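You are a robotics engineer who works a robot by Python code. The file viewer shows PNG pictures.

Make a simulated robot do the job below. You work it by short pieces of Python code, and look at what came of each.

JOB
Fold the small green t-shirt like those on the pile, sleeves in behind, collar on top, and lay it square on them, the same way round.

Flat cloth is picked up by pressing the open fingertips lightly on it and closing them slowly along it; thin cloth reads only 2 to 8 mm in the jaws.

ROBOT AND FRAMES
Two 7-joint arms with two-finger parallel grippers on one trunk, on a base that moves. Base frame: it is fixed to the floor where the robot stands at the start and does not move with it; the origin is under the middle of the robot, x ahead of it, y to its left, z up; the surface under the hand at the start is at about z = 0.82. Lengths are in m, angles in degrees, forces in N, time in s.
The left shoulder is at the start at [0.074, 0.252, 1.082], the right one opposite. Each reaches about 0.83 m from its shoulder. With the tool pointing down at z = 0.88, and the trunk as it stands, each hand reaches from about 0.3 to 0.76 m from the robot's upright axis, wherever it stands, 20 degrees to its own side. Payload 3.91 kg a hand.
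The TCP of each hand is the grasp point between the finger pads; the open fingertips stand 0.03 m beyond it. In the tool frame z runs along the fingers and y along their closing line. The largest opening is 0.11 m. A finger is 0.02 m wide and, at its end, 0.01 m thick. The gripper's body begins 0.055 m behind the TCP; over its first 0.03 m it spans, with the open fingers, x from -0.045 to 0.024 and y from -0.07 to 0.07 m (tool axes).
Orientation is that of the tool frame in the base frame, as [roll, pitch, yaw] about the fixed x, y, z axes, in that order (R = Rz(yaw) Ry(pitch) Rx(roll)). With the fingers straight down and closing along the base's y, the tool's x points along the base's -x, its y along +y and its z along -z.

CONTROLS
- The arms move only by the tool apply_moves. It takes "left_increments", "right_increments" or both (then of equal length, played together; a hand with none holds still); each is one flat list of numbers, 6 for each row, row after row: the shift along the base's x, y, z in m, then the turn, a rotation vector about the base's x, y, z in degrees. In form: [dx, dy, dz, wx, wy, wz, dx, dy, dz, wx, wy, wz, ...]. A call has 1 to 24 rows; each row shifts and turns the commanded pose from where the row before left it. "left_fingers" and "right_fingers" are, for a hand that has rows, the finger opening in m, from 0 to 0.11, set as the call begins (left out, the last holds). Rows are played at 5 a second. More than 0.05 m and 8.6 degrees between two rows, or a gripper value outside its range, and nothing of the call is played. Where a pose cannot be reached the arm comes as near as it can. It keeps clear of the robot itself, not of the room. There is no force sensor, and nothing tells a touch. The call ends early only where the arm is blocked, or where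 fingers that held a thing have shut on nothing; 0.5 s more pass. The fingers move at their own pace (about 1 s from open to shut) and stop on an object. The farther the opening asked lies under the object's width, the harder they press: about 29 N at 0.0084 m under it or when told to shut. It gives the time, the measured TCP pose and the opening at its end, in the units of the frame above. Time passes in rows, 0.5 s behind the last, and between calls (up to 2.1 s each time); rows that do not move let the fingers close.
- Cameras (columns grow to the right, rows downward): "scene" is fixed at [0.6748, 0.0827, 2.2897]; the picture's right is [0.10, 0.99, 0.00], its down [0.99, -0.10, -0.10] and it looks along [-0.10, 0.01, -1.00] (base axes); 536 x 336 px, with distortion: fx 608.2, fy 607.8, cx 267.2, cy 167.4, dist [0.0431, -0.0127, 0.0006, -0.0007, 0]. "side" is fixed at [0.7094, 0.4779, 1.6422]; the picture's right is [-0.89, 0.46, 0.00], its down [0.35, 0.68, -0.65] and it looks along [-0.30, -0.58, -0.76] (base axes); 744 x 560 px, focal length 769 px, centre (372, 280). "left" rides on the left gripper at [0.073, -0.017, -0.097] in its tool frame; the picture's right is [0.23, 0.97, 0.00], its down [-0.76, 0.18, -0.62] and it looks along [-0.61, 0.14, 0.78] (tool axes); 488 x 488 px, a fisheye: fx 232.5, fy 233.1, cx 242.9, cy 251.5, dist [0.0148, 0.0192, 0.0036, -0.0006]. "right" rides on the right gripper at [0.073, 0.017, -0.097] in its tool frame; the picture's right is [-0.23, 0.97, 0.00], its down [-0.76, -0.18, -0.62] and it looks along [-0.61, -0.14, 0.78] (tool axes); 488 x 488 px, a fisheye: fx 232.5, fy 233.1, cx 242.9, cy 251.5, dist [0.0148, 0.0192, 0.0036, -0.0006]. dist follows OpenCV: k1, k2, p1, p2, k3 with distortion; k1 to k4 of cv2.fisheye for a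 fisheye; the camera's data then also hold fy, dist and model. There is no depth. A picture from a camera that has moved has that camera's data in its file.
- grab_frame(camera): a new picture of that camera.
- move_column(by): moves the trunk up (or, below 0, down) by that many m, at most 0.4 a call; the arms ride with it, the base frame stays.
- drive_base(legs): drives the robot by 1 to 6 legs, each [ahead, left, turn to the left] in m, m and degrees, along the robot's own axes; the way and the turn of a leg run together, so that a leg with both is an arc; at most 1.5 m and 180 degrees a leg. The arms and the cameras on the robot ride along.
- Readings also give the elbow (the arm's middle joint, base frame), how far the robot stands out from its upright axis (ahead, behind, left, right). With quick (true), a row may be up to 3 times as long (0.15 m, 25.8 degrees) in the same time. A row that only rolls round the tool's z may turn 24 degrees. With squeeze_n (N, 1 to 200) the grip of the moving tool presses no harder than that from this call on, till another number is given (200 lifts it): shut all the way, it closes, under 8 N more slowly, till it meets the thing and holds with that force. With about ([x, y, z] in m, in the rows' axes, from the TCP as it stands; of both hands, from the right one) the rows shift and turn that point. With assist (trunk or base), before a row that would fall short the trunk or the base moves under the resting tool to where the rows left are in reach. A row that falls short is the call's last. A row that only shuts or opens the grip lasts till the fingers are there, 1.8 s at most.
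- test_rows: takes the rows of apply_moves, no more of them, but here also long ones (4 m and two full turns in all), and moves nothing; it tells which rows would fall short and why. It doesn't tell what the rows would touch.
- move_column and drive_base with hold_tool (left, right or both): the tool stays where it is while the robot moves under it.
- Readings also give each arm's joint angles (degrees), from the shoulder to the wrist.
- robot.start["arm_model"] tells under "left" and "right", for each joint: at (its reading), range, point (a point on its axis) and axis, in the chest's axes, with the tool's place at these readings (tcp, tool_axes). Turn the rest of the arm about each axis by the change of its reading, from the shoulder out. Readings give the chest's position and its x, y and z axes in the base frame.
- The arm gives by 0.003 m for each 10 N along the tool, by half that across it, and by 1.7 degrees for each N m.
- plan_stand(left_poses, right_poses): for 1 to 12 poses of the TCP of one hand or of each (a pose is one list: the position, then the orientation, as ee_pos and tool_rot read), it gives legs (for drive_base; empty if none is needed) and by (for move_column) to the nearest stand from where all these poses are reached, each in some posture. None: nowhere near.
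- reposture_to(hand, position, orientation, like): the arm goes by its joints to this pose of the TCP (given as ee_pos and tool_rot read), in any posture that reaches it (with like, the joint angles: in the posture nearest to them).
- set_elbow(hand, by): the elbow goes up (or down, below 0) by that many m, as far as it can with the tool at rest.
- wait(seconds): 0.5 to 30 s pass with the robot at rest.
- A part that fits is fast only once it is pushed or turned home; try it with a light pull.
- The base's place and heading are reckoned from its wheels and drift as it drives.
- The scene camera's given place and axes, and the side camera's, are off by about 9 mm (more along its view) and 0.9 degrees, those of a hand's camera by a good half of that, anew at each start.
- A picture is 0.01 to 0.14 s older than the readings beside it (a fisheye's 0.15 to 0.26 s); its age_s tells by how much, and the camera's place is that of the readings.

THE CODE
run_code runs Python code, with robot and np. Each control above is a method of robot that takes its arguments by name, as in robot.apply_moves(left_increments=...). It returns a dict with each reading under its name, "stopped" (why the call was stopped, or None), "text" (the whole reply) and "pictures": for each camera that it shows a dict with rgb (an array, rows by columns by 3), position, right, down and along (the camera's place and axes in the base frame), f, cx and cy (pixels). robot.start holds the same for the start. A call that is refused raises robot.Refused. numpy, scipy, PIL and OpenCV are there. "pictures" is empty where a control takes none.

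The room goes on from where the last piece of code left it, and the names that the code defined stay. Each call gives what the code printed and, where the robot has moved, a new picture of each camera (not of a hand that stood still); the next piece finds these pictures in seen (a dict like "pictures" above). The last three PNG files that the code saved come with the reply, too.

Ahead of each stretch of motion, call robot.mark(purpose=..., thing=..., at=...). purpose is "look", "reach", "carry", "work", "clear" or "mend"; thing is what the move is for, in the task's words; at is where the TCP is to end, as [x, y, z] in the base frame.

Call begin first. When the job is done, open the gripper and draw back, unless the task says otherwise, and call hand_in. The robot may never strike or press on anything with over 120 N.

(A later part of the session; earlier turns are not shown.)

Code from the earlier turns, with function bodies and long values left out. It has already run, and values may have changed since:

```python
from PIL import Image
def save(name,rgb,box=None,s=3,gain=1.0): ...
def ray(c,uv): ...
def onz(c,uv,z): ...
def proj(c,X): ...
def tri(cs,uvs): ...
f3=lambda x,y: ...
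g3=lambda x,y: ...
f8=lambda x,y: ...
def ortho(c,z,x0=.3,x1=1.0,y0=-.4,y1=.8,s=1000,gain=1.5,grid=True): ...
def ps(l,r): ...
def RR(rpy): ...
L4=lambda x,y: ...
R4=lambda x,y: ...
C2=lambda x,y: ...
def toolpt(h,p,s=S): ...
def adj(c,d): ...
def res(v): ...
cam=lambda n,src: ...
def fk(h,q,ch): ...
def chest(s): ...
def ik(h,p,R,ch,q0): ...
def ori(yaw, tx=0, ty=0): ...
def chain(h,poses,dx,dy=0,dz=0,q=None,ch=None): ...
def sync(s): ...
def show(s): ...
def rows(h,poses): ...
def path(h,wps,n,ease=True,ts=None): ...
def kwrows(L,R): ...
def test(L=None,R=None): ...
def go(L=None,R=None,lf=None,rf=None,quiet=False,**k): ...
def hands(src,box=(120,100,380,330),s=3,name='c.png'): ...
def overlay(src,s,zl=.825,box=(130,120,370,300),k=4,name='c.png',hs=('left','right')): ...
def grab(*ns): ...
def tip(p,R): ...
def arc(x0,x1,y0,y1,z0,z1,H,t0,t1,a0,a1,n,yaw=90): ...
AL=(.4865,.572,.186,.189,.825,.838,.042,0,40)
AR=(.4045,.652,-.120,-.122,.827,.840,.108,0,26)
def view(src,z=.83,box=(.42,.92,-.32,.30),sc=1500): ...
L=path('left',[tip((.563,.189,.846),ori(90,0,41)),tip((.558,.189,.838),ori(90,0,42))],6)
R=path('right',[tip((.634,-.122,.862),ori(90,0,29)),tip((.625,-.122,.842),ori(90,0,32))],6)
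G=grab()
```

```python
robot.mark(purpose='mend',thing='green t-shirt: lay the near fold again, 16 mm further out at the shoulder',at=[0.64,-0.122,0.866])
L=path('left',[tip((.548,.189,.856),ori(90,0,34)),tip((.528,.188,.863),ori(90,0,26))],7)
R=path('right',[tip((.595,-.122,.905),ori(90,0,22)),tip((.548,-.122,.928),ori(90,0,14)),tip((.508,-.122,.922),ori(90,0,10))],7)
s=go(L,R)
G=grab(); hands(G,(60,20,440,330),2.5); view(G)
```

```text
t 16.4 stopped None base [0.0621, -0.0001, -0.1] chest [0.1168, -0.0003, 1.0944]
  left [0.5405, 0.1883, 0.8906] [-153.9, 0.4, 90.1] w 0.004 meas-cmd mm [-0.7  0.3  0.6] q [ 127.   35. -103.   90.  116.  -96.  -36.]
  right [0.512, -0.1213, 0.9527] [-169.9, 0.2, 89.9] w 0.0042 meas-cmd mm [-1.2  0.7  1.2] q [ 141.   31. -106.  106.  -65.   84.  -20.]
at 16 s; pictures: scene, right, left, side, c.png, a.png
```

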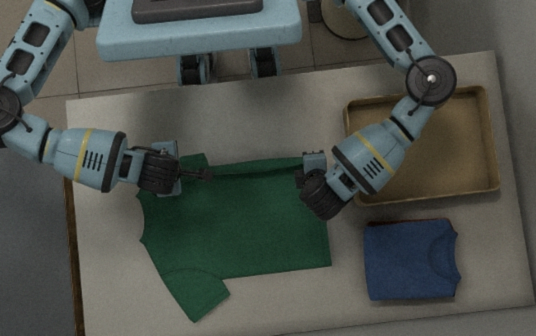

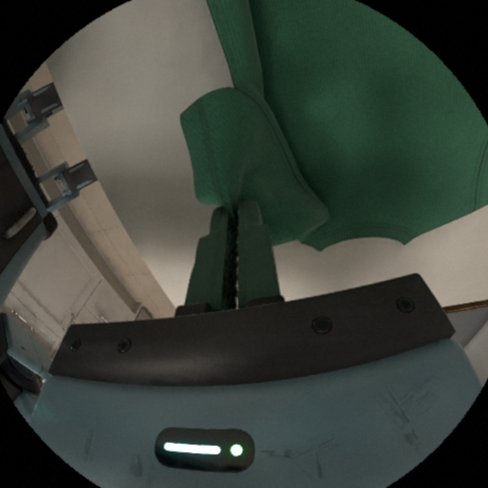

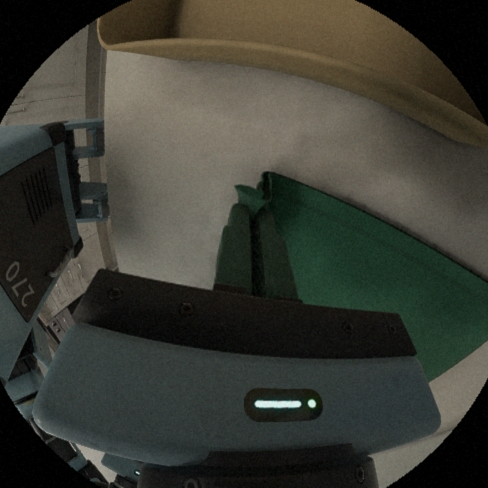

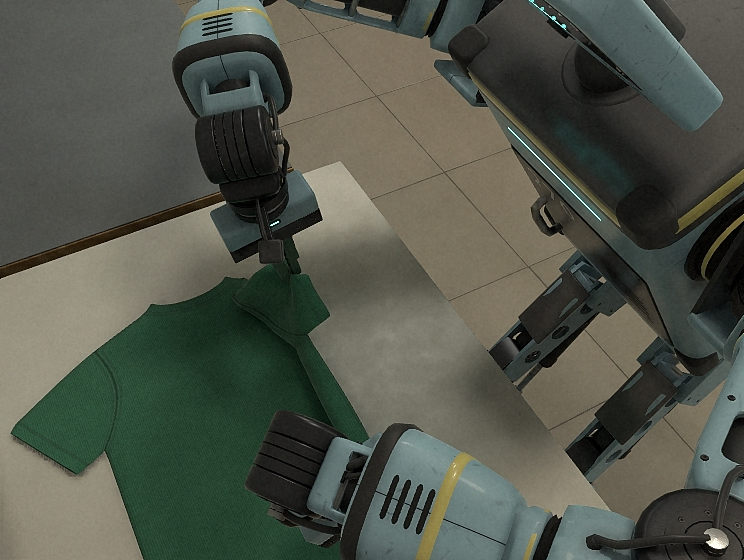

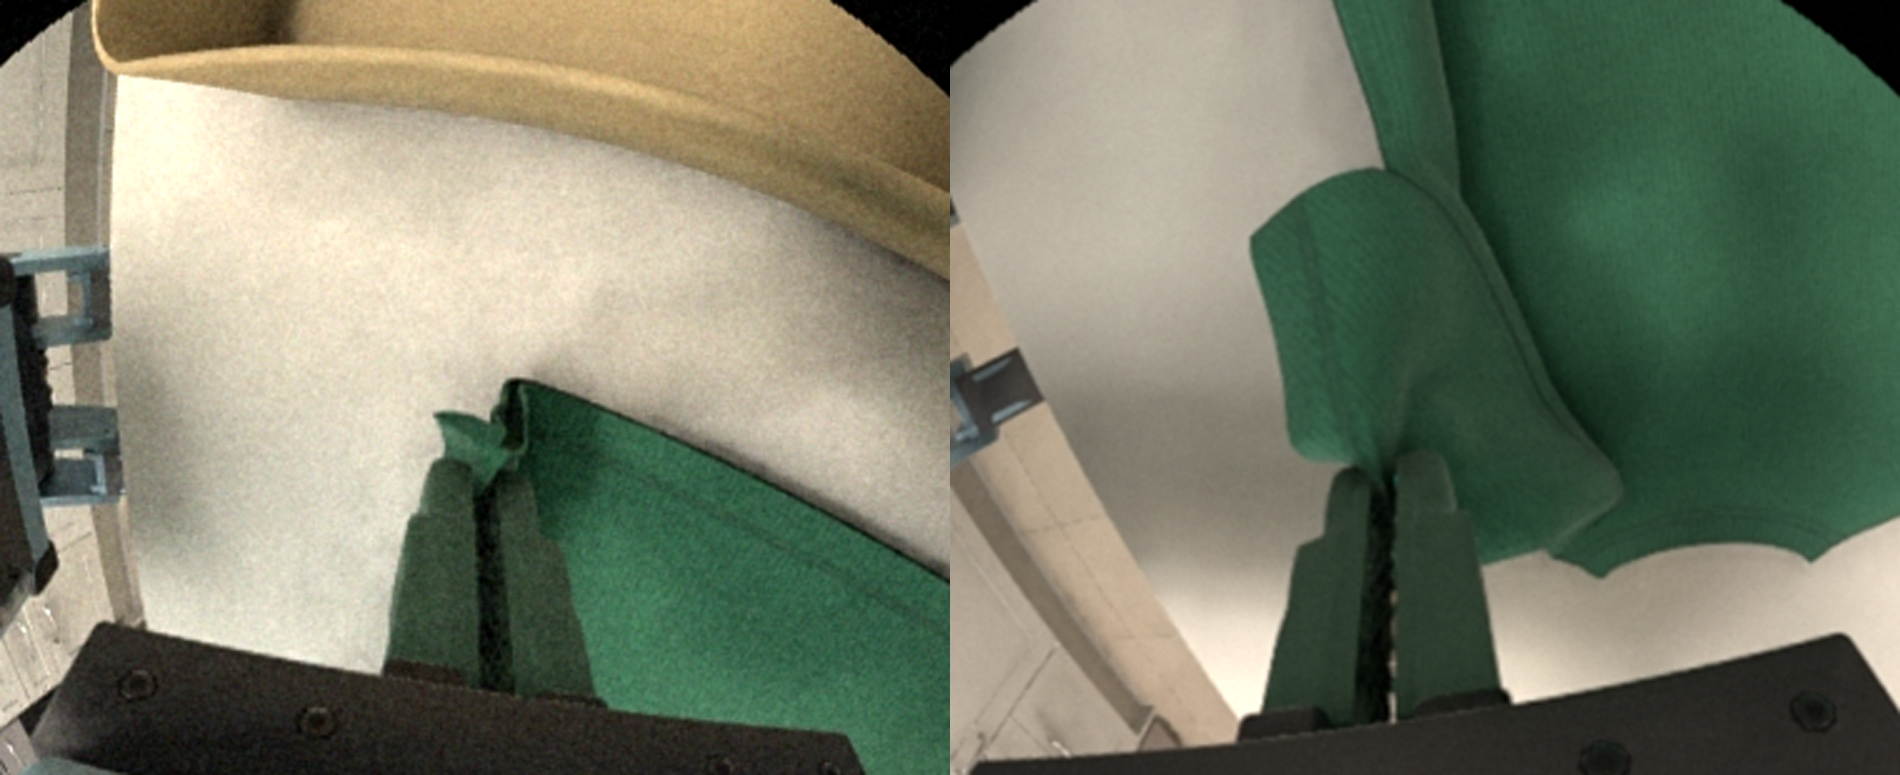

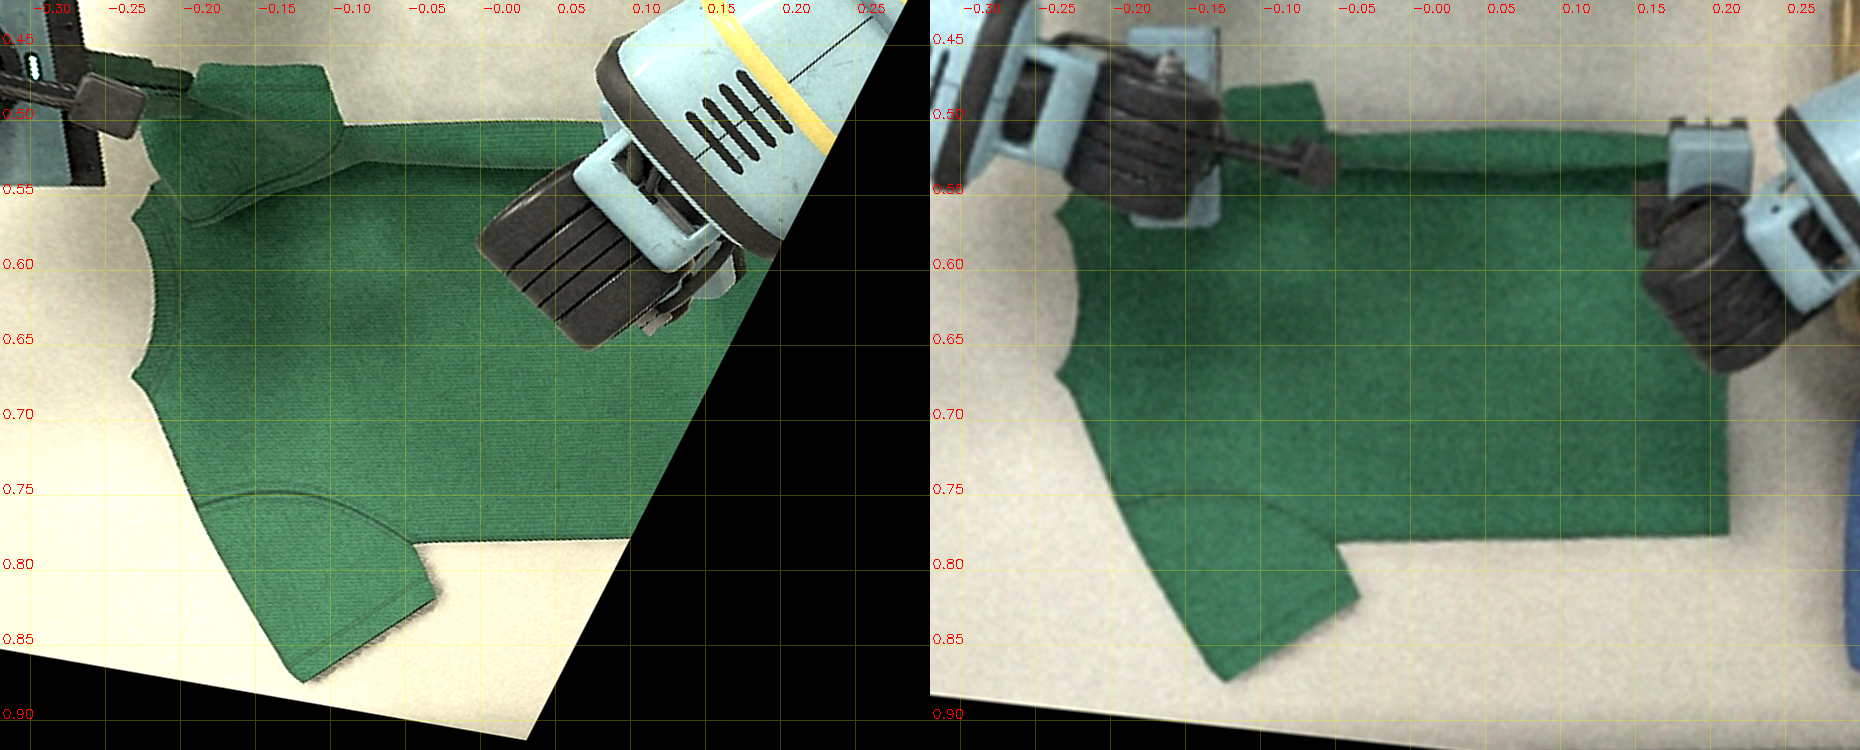

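```python
L=path('left',[tip((.508,.187,.853),ori(90,0,16))],5)
R=path('right',[tip((.468,-.121,.906),ori(90,0,5)),tip((.438,-.120,.876),ori(90,0,2))],5)
s=go(L,R)
G=grab(); hands(G,(60,20,440,330),2.5); view(G,box=(.36,.9,-.32,.30))
```

```text
t 18.1 stopped None base [0.0621, -0.0002, -0.1] chest [0.1172, -0.0005, 1.093]
  left [0.5157, 0.187, 0.882] [-164.1, 0.4, 90.0] w 0.004 meas-cmd mm [-0.6  0.   0.2] q [ 130.   40. -104.  105.  109.  -87.  -28.]
  right [0.4383, -0.1206, 0.9065] [-177.8, -0.2, 89.9] w 0.004 meas-cmd mm [-0.7 -0.6  0.5] q [ 143.   34. -110.  127.  -78.   73.   -2.]
at 18 s; pictures: scene, right, left, side, c.png, a.png
```

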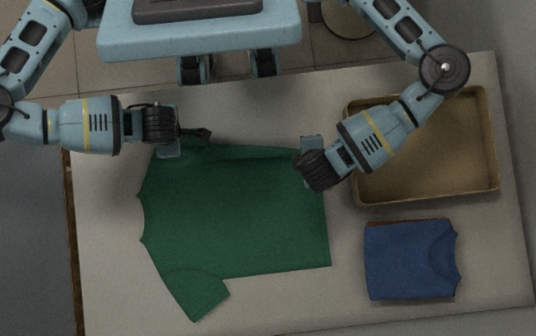

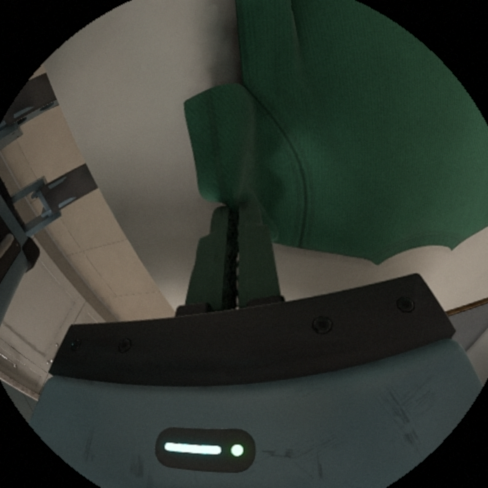

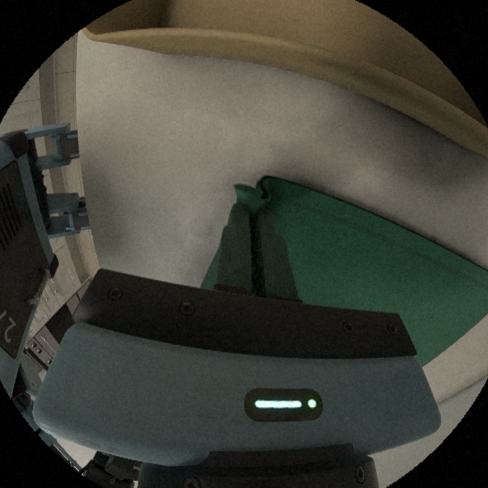

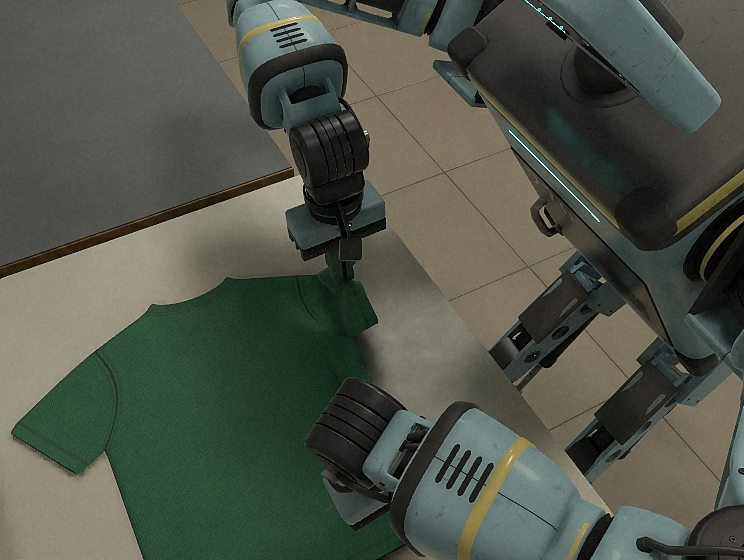

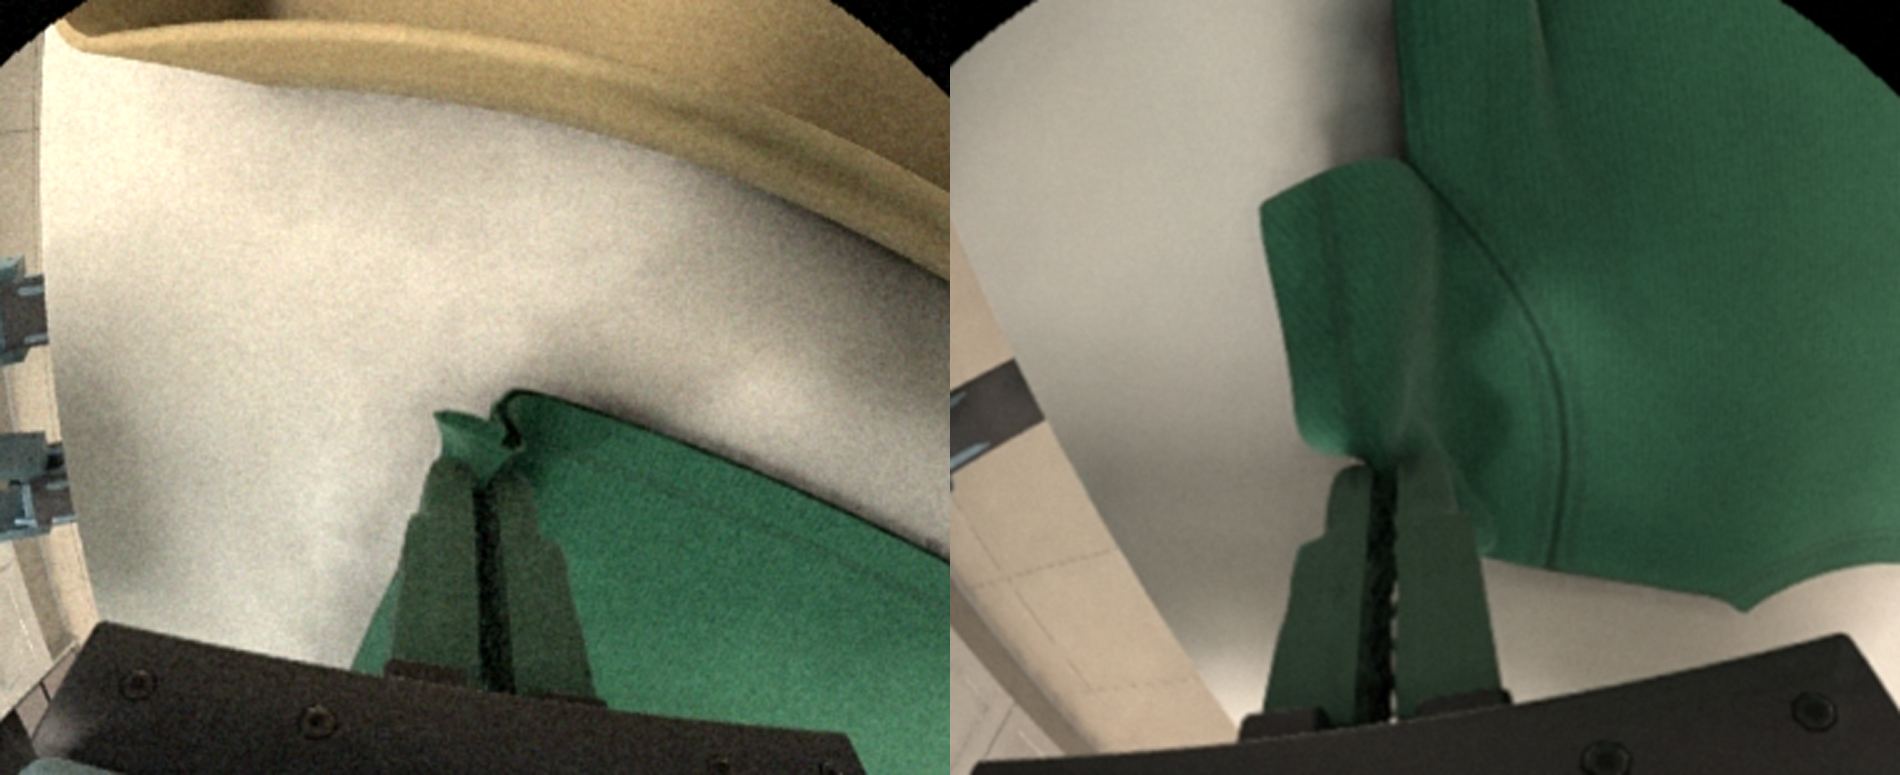

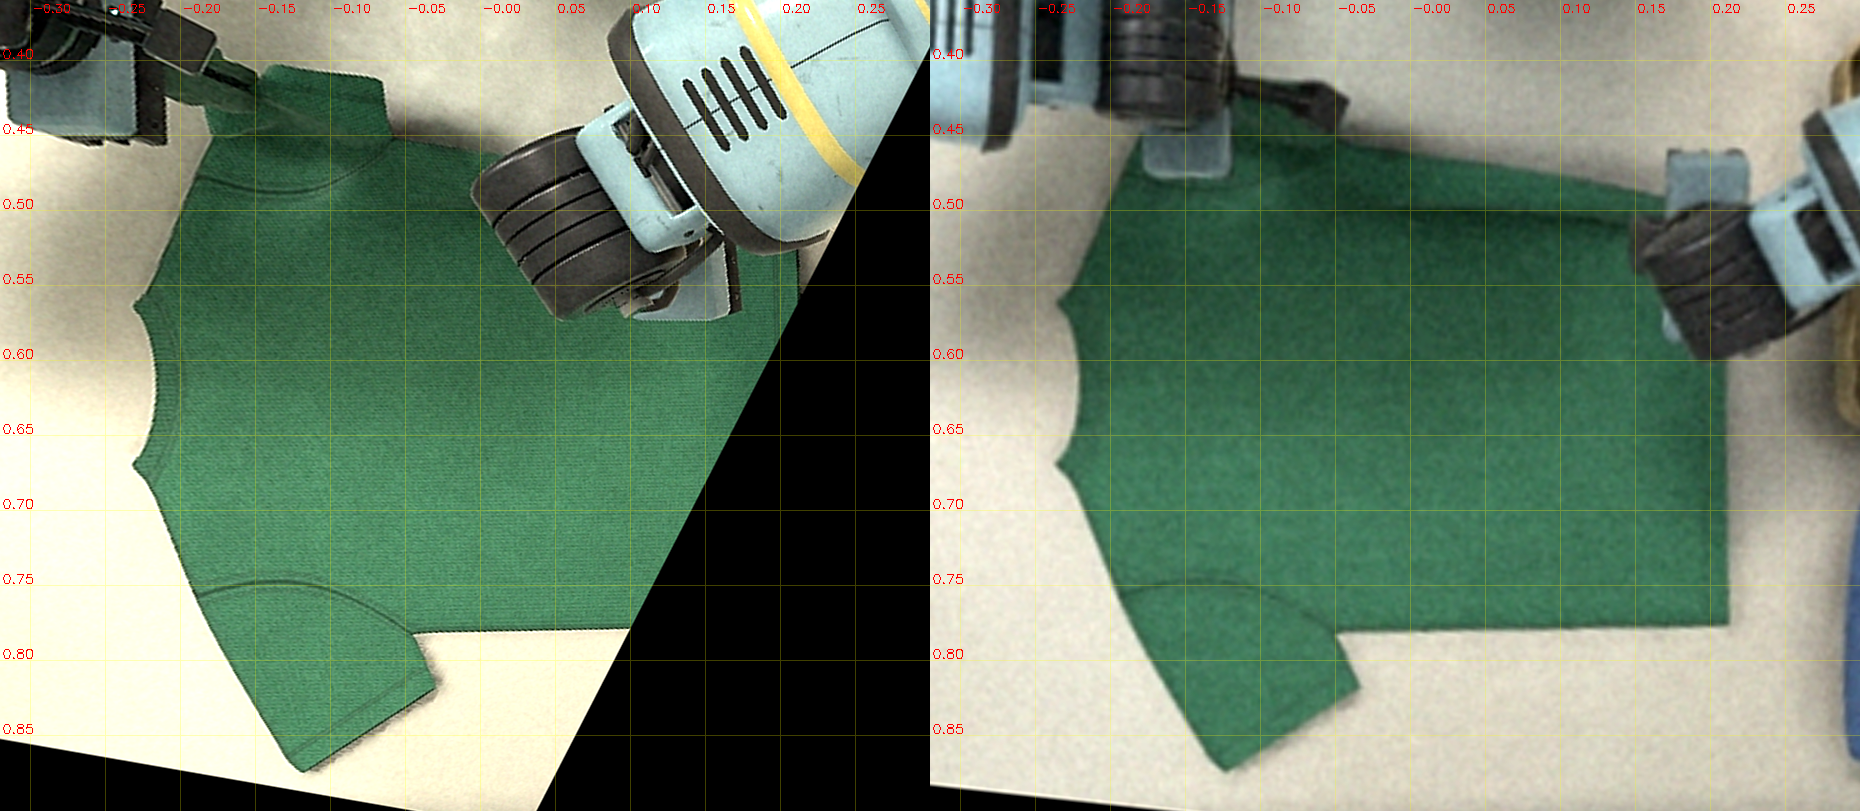

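```python
robot.mark(purpose='work',thing='green t-shirt: fold the near side and sleeve in',at=[0.635,-0.122,0.866])
L=path('left',[tip((.524,.188,.858),ori(90,0,26)),tip((.545,.189,.852),ori(90,0,36)),tip((.557,.189,.838),ori(90,0,42))],11)
R=path('right',[tip((.48,-.121,.904),ori(90,0,10)),tip((.53,-.122,.914),ori(90,0,18)),tip((.585,-.122,.892),ori(90,0,27)),tip((.618,-.122,.842),ori(90,0,34))],11)
test(L,R)
s=go(L,R)
G=grab(); hands(G,(60,20,440,330),2.5); view(G)
```

```text
left_increments 11 max step 0.008 m 2.9 deg
right_increments 11 max step 0.027 m 3.8 deg
every row is in reach
t 20.8 stopped None base [0.0621, -0.0002, -0.1] chest [0.1171, -0.0004, 1.0932]
  left [0.5758, 0.1888, 0.8607] [-138.0, -0.1, 90.2] w 0.004 meas-cmd mm [-1.3 -0.2  0.4] q [ 121.   23. -106.   63.  124. -109.  -50.]
  right [0.6338, -0.122, 0.8674] [-145.8, 0.2, 90.1] w 0.004 meas-cmd mm [-1.   0.   0.5] q [ 122.    6. -110.   39.  -56.  108.  -57.]
at 21 s; pictures: scene, right, left, side, c.png, a.png
```

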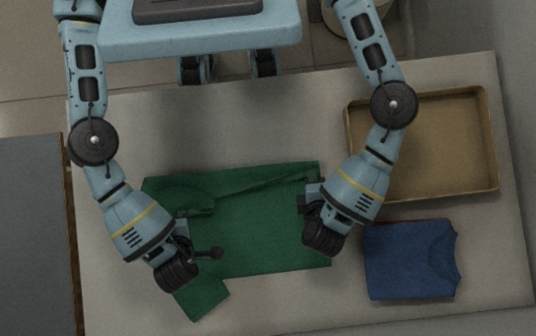

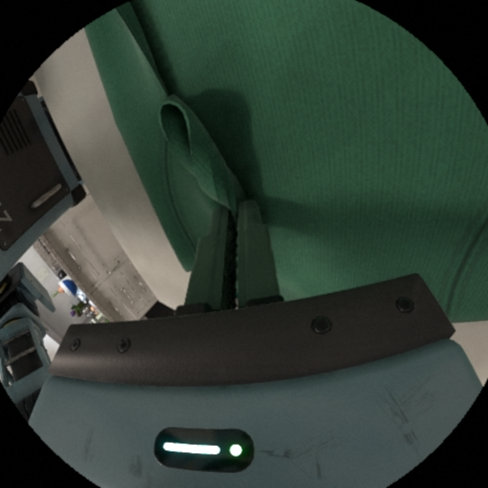

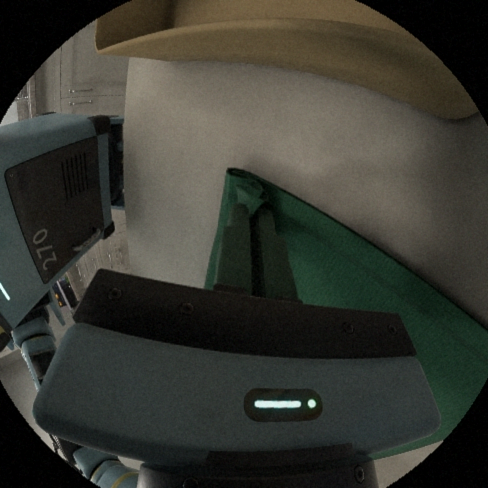

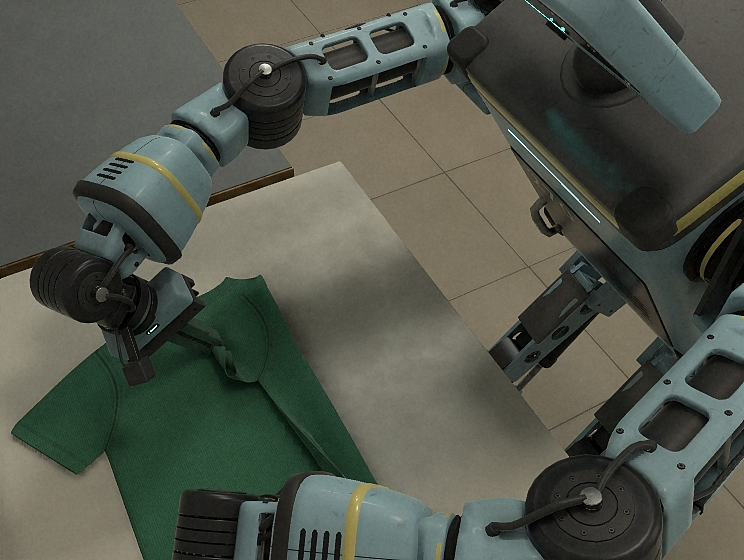

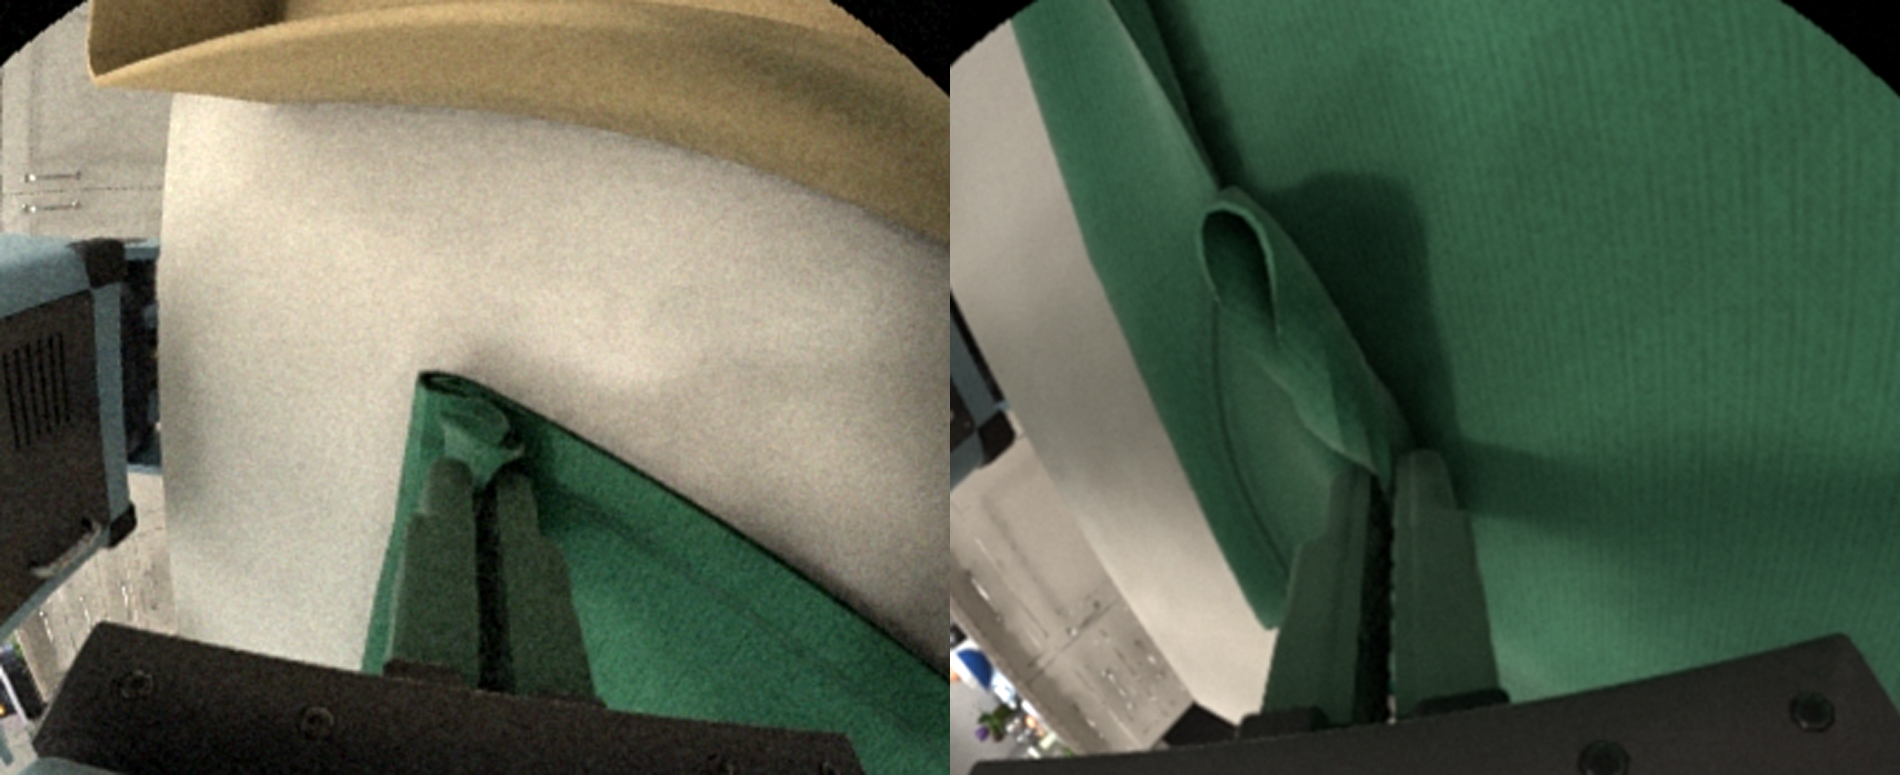

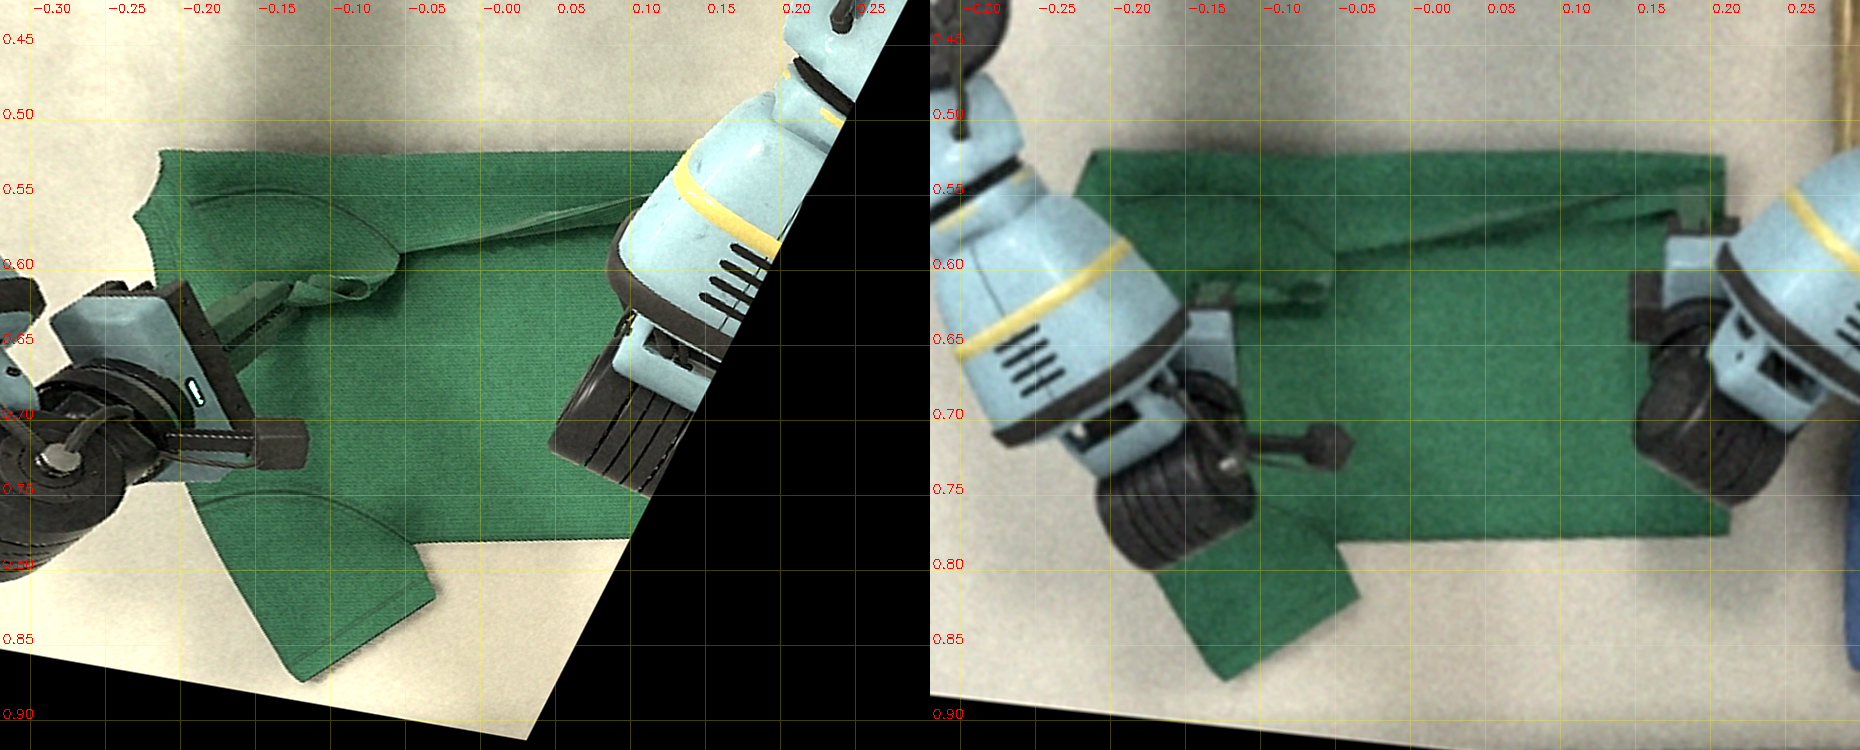

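```python
L=path('left',[tip((.564,.189,.838),ori(90,0,44))],3)
R=path('right',[tip((.633,-.122,.840),ori(90,0,34))],3)
s=go(L,R)
robot.mark(purpose='clear',thing='green t-shirt, near fold',at=[0.66,-0.122,0.90])
L=path('left',[tip((.572,.189,.847),ori(90,0,44)),tip((.592,.189,.856),ori(90,0,42)),tip((.615,.187,.885),ori(90,0,30))],8,ts=[0,.35,.65,1])
R=path('right',[tip((.640,-.122,.848),ori(90,0,33)),tip((.657,-.122,.860),ori(90,0,26)),tip((.675,-.122,.895),ori(90,0,12))],8,ts=[0,.35,.65,1])
test(L,R)
s=go(L,R,lf=.03,rf=.03)
G=grab(); hands(G,(60,20,440,330),2.5); view(G)
```

```text
t 22.4 stopped None base [0.0621, -0.0002, -0.1] chest [0.1171, -0.0003, 1.0931]
  left [0.5839, 0.1891, 0.86] [-136.3, 0.2, 90.2] w 0.004 meas-cmd mm [-0.9  0.1  0.4] q [ 120.   20. -106.   57.  124. -111.  -52.]
  right [0.6491, -0.1216, 0.8656] [-145.8, 0.0, 90.1] w 0.004 meas-cmd mm [-0.7  0.4  0.7] q [ 120.   -1. -111.   24.  -57.  112.  -65.]
left_increments 8 max step 0.013 m 4.8 deg
right_increments 8 max step 0.014 m 5.6 deg
every row is in reach
t 24.4 stopped None base [0.0621, -0.0002, -0.1] chest [0.1173, -0.0002, 1.0921]
  left [0.6297, 0.1875, 0.9119] [-150.1, 0.2, 90.3] w 0.03 meas-cmd mm [-0.3  0.5  0.9] q [ 127.   20. -105.   56.  120. -107.  -54.]
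  right [0.6806, -0.1217, 0.9251] [-168.2, 0.0, 90.0] w 0.03 meas-cmd mm [-0.6  0.3  0.8] q [ 132.   11. -110.   53.  -63.   93.  -52.]
at 24 s; pictures: scene, right, left, side, c.png, a.png
```

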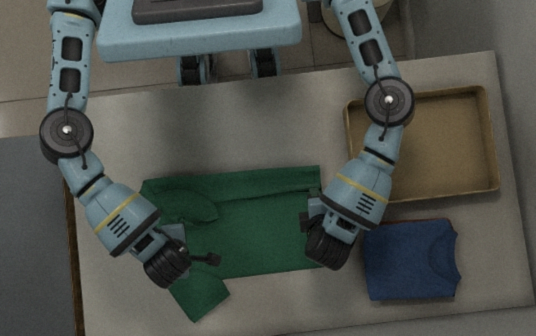

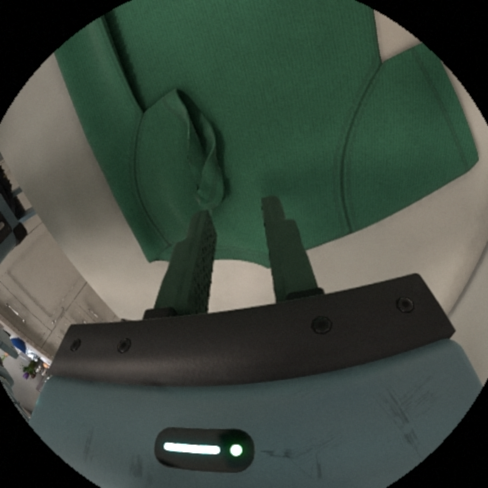

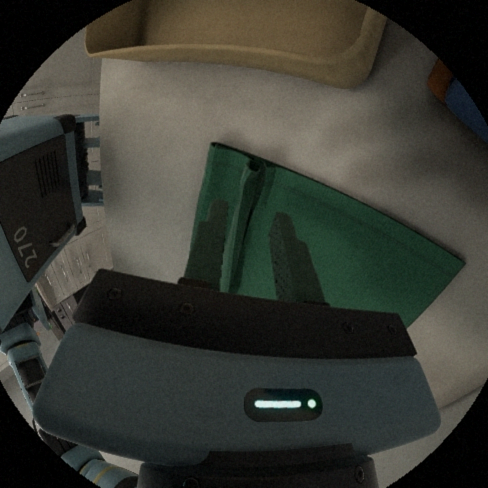

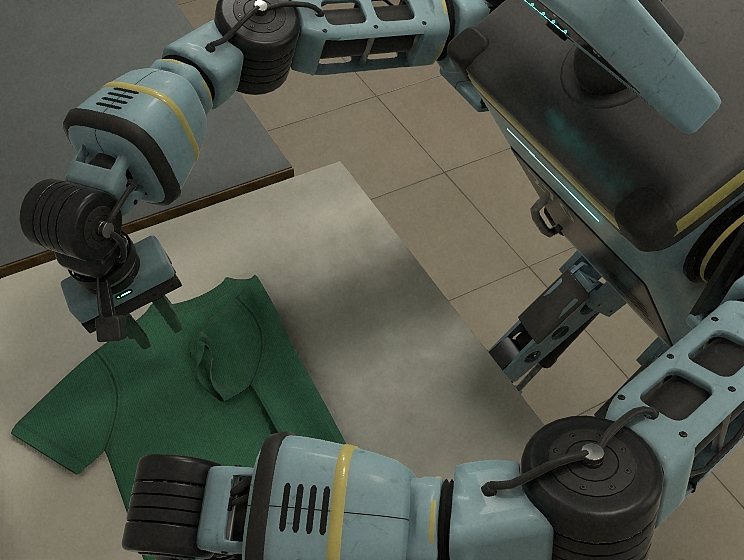

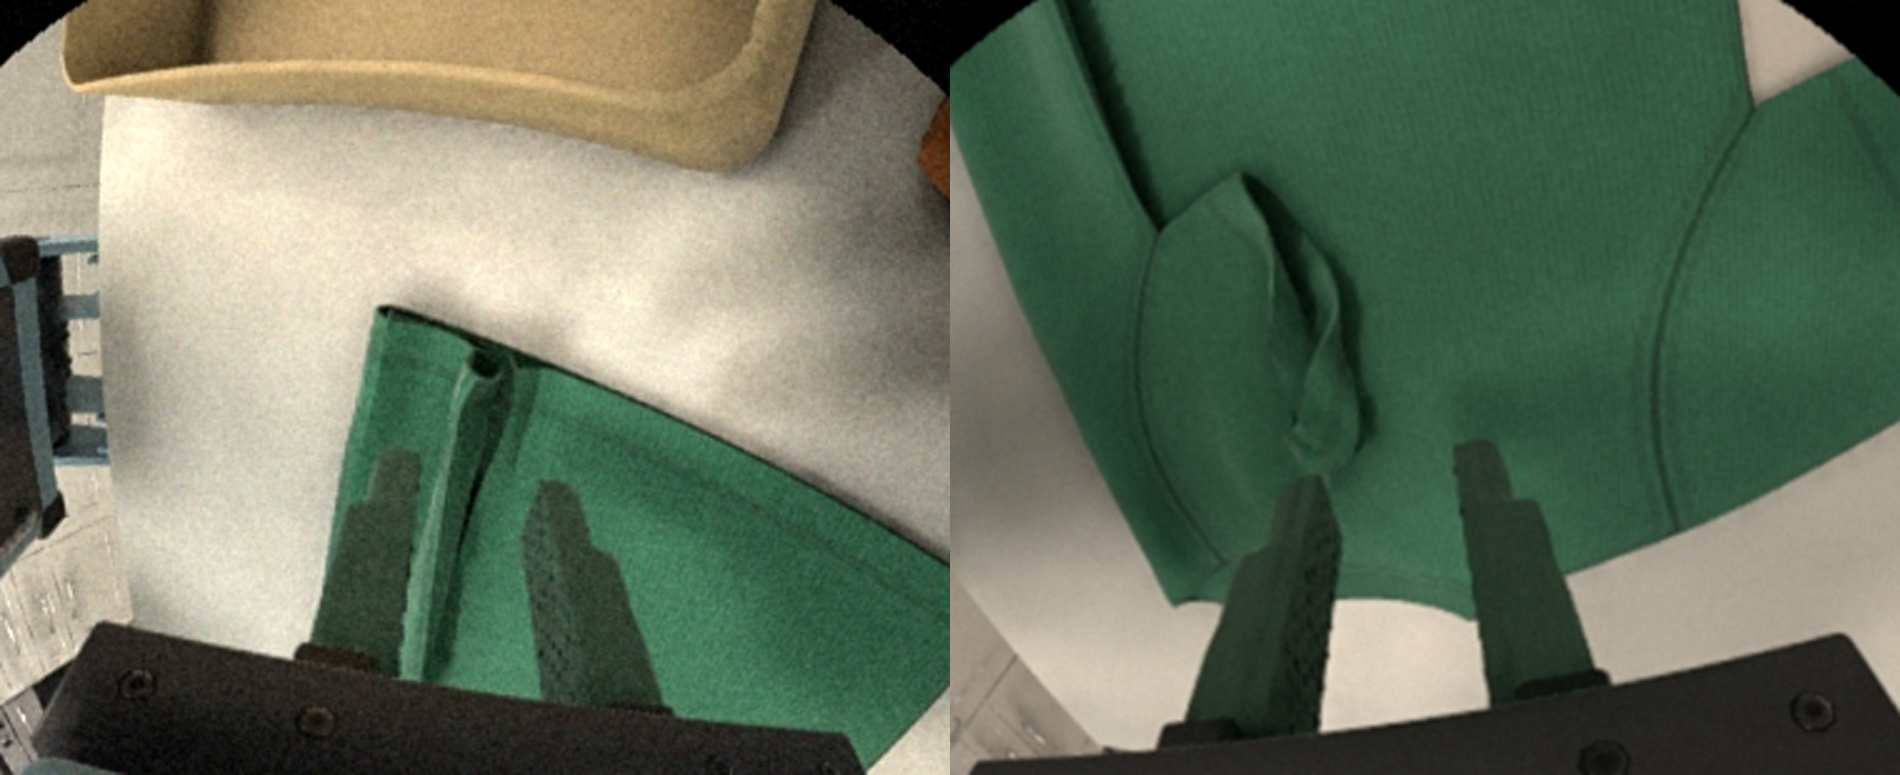

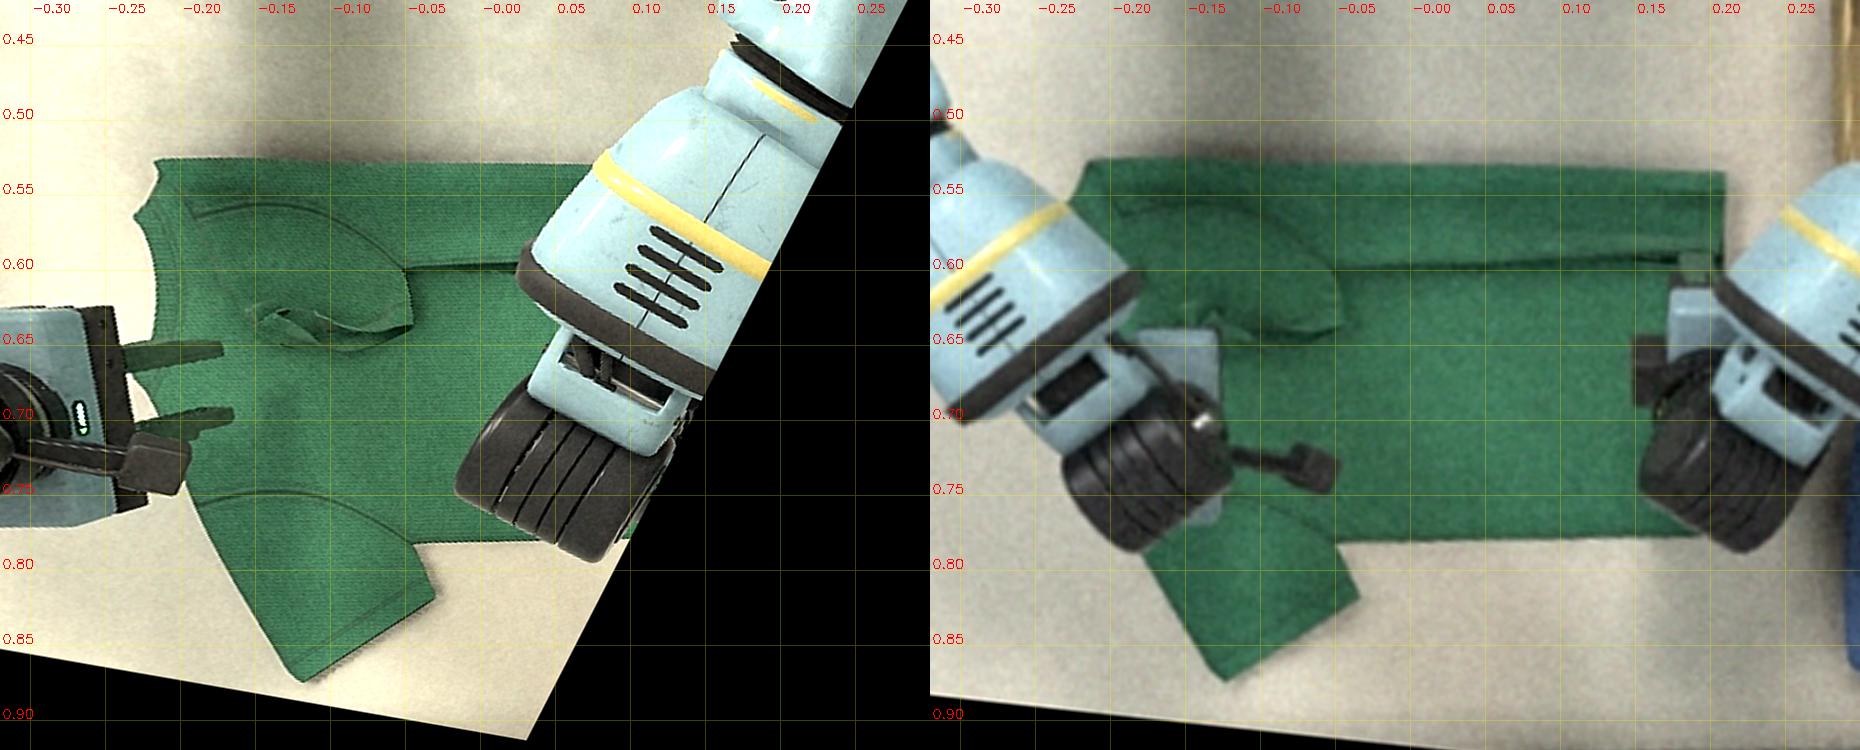

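```python
def fing(p,R,yoff): return (np.array(p,float)-R@np.array([0,yoff,.03]),R)
robot.mark(purpose='work',thing='green t-shirt: smooth the standing edge of the near fold flat',at=[0.62,0.178,0.875])
Rl=ori(90,0,22)
L=path('left',[fing((.585,.178,.868),Rl,.025),fing((.570,.178,.842),Rl,.025),fing((.595,.178,.8355),Rl,.025),fing((.628,.178,.8335),Rl,.025),fing((.652,.18,.85),ori(90,0,15),.025),fing((.66,.184,.878),ori(90,0,5),.025)],14,ease=False,ts=[0,.2,.36,.52,.72,.86,1])
test(L)
s=go(L)
G=grab(); hands(G,(60,20,440,330),2.5); view(G)
```

```text
left_increments 14 max step 0.026 m 5.1 deg
every row is in reach
t 27.7 stopped None base [0.0621, -0.0002, -0.1] chest [0.1172, -0.0003, 1.0932]
  left [0.6372, 0.1838, 0.9098] [-175.1, 0.2, 90.0] w 0.03 meas-cmd mm [-0.5 -0.2 -0.3] q [ 132.   31. -105.   82.  105.  -86.  -41.]
  right [0.6807, -0.1217, 0.9248] [-168.0, 0.0, 90.0] w 0.03 meas-cmd mm [-0.5  0.3  0.5] q [ 132.   11. -111.   52.  -62.   92.  -52.]
at 28 s; pictures: scene, left, side, c.png, a.png
```

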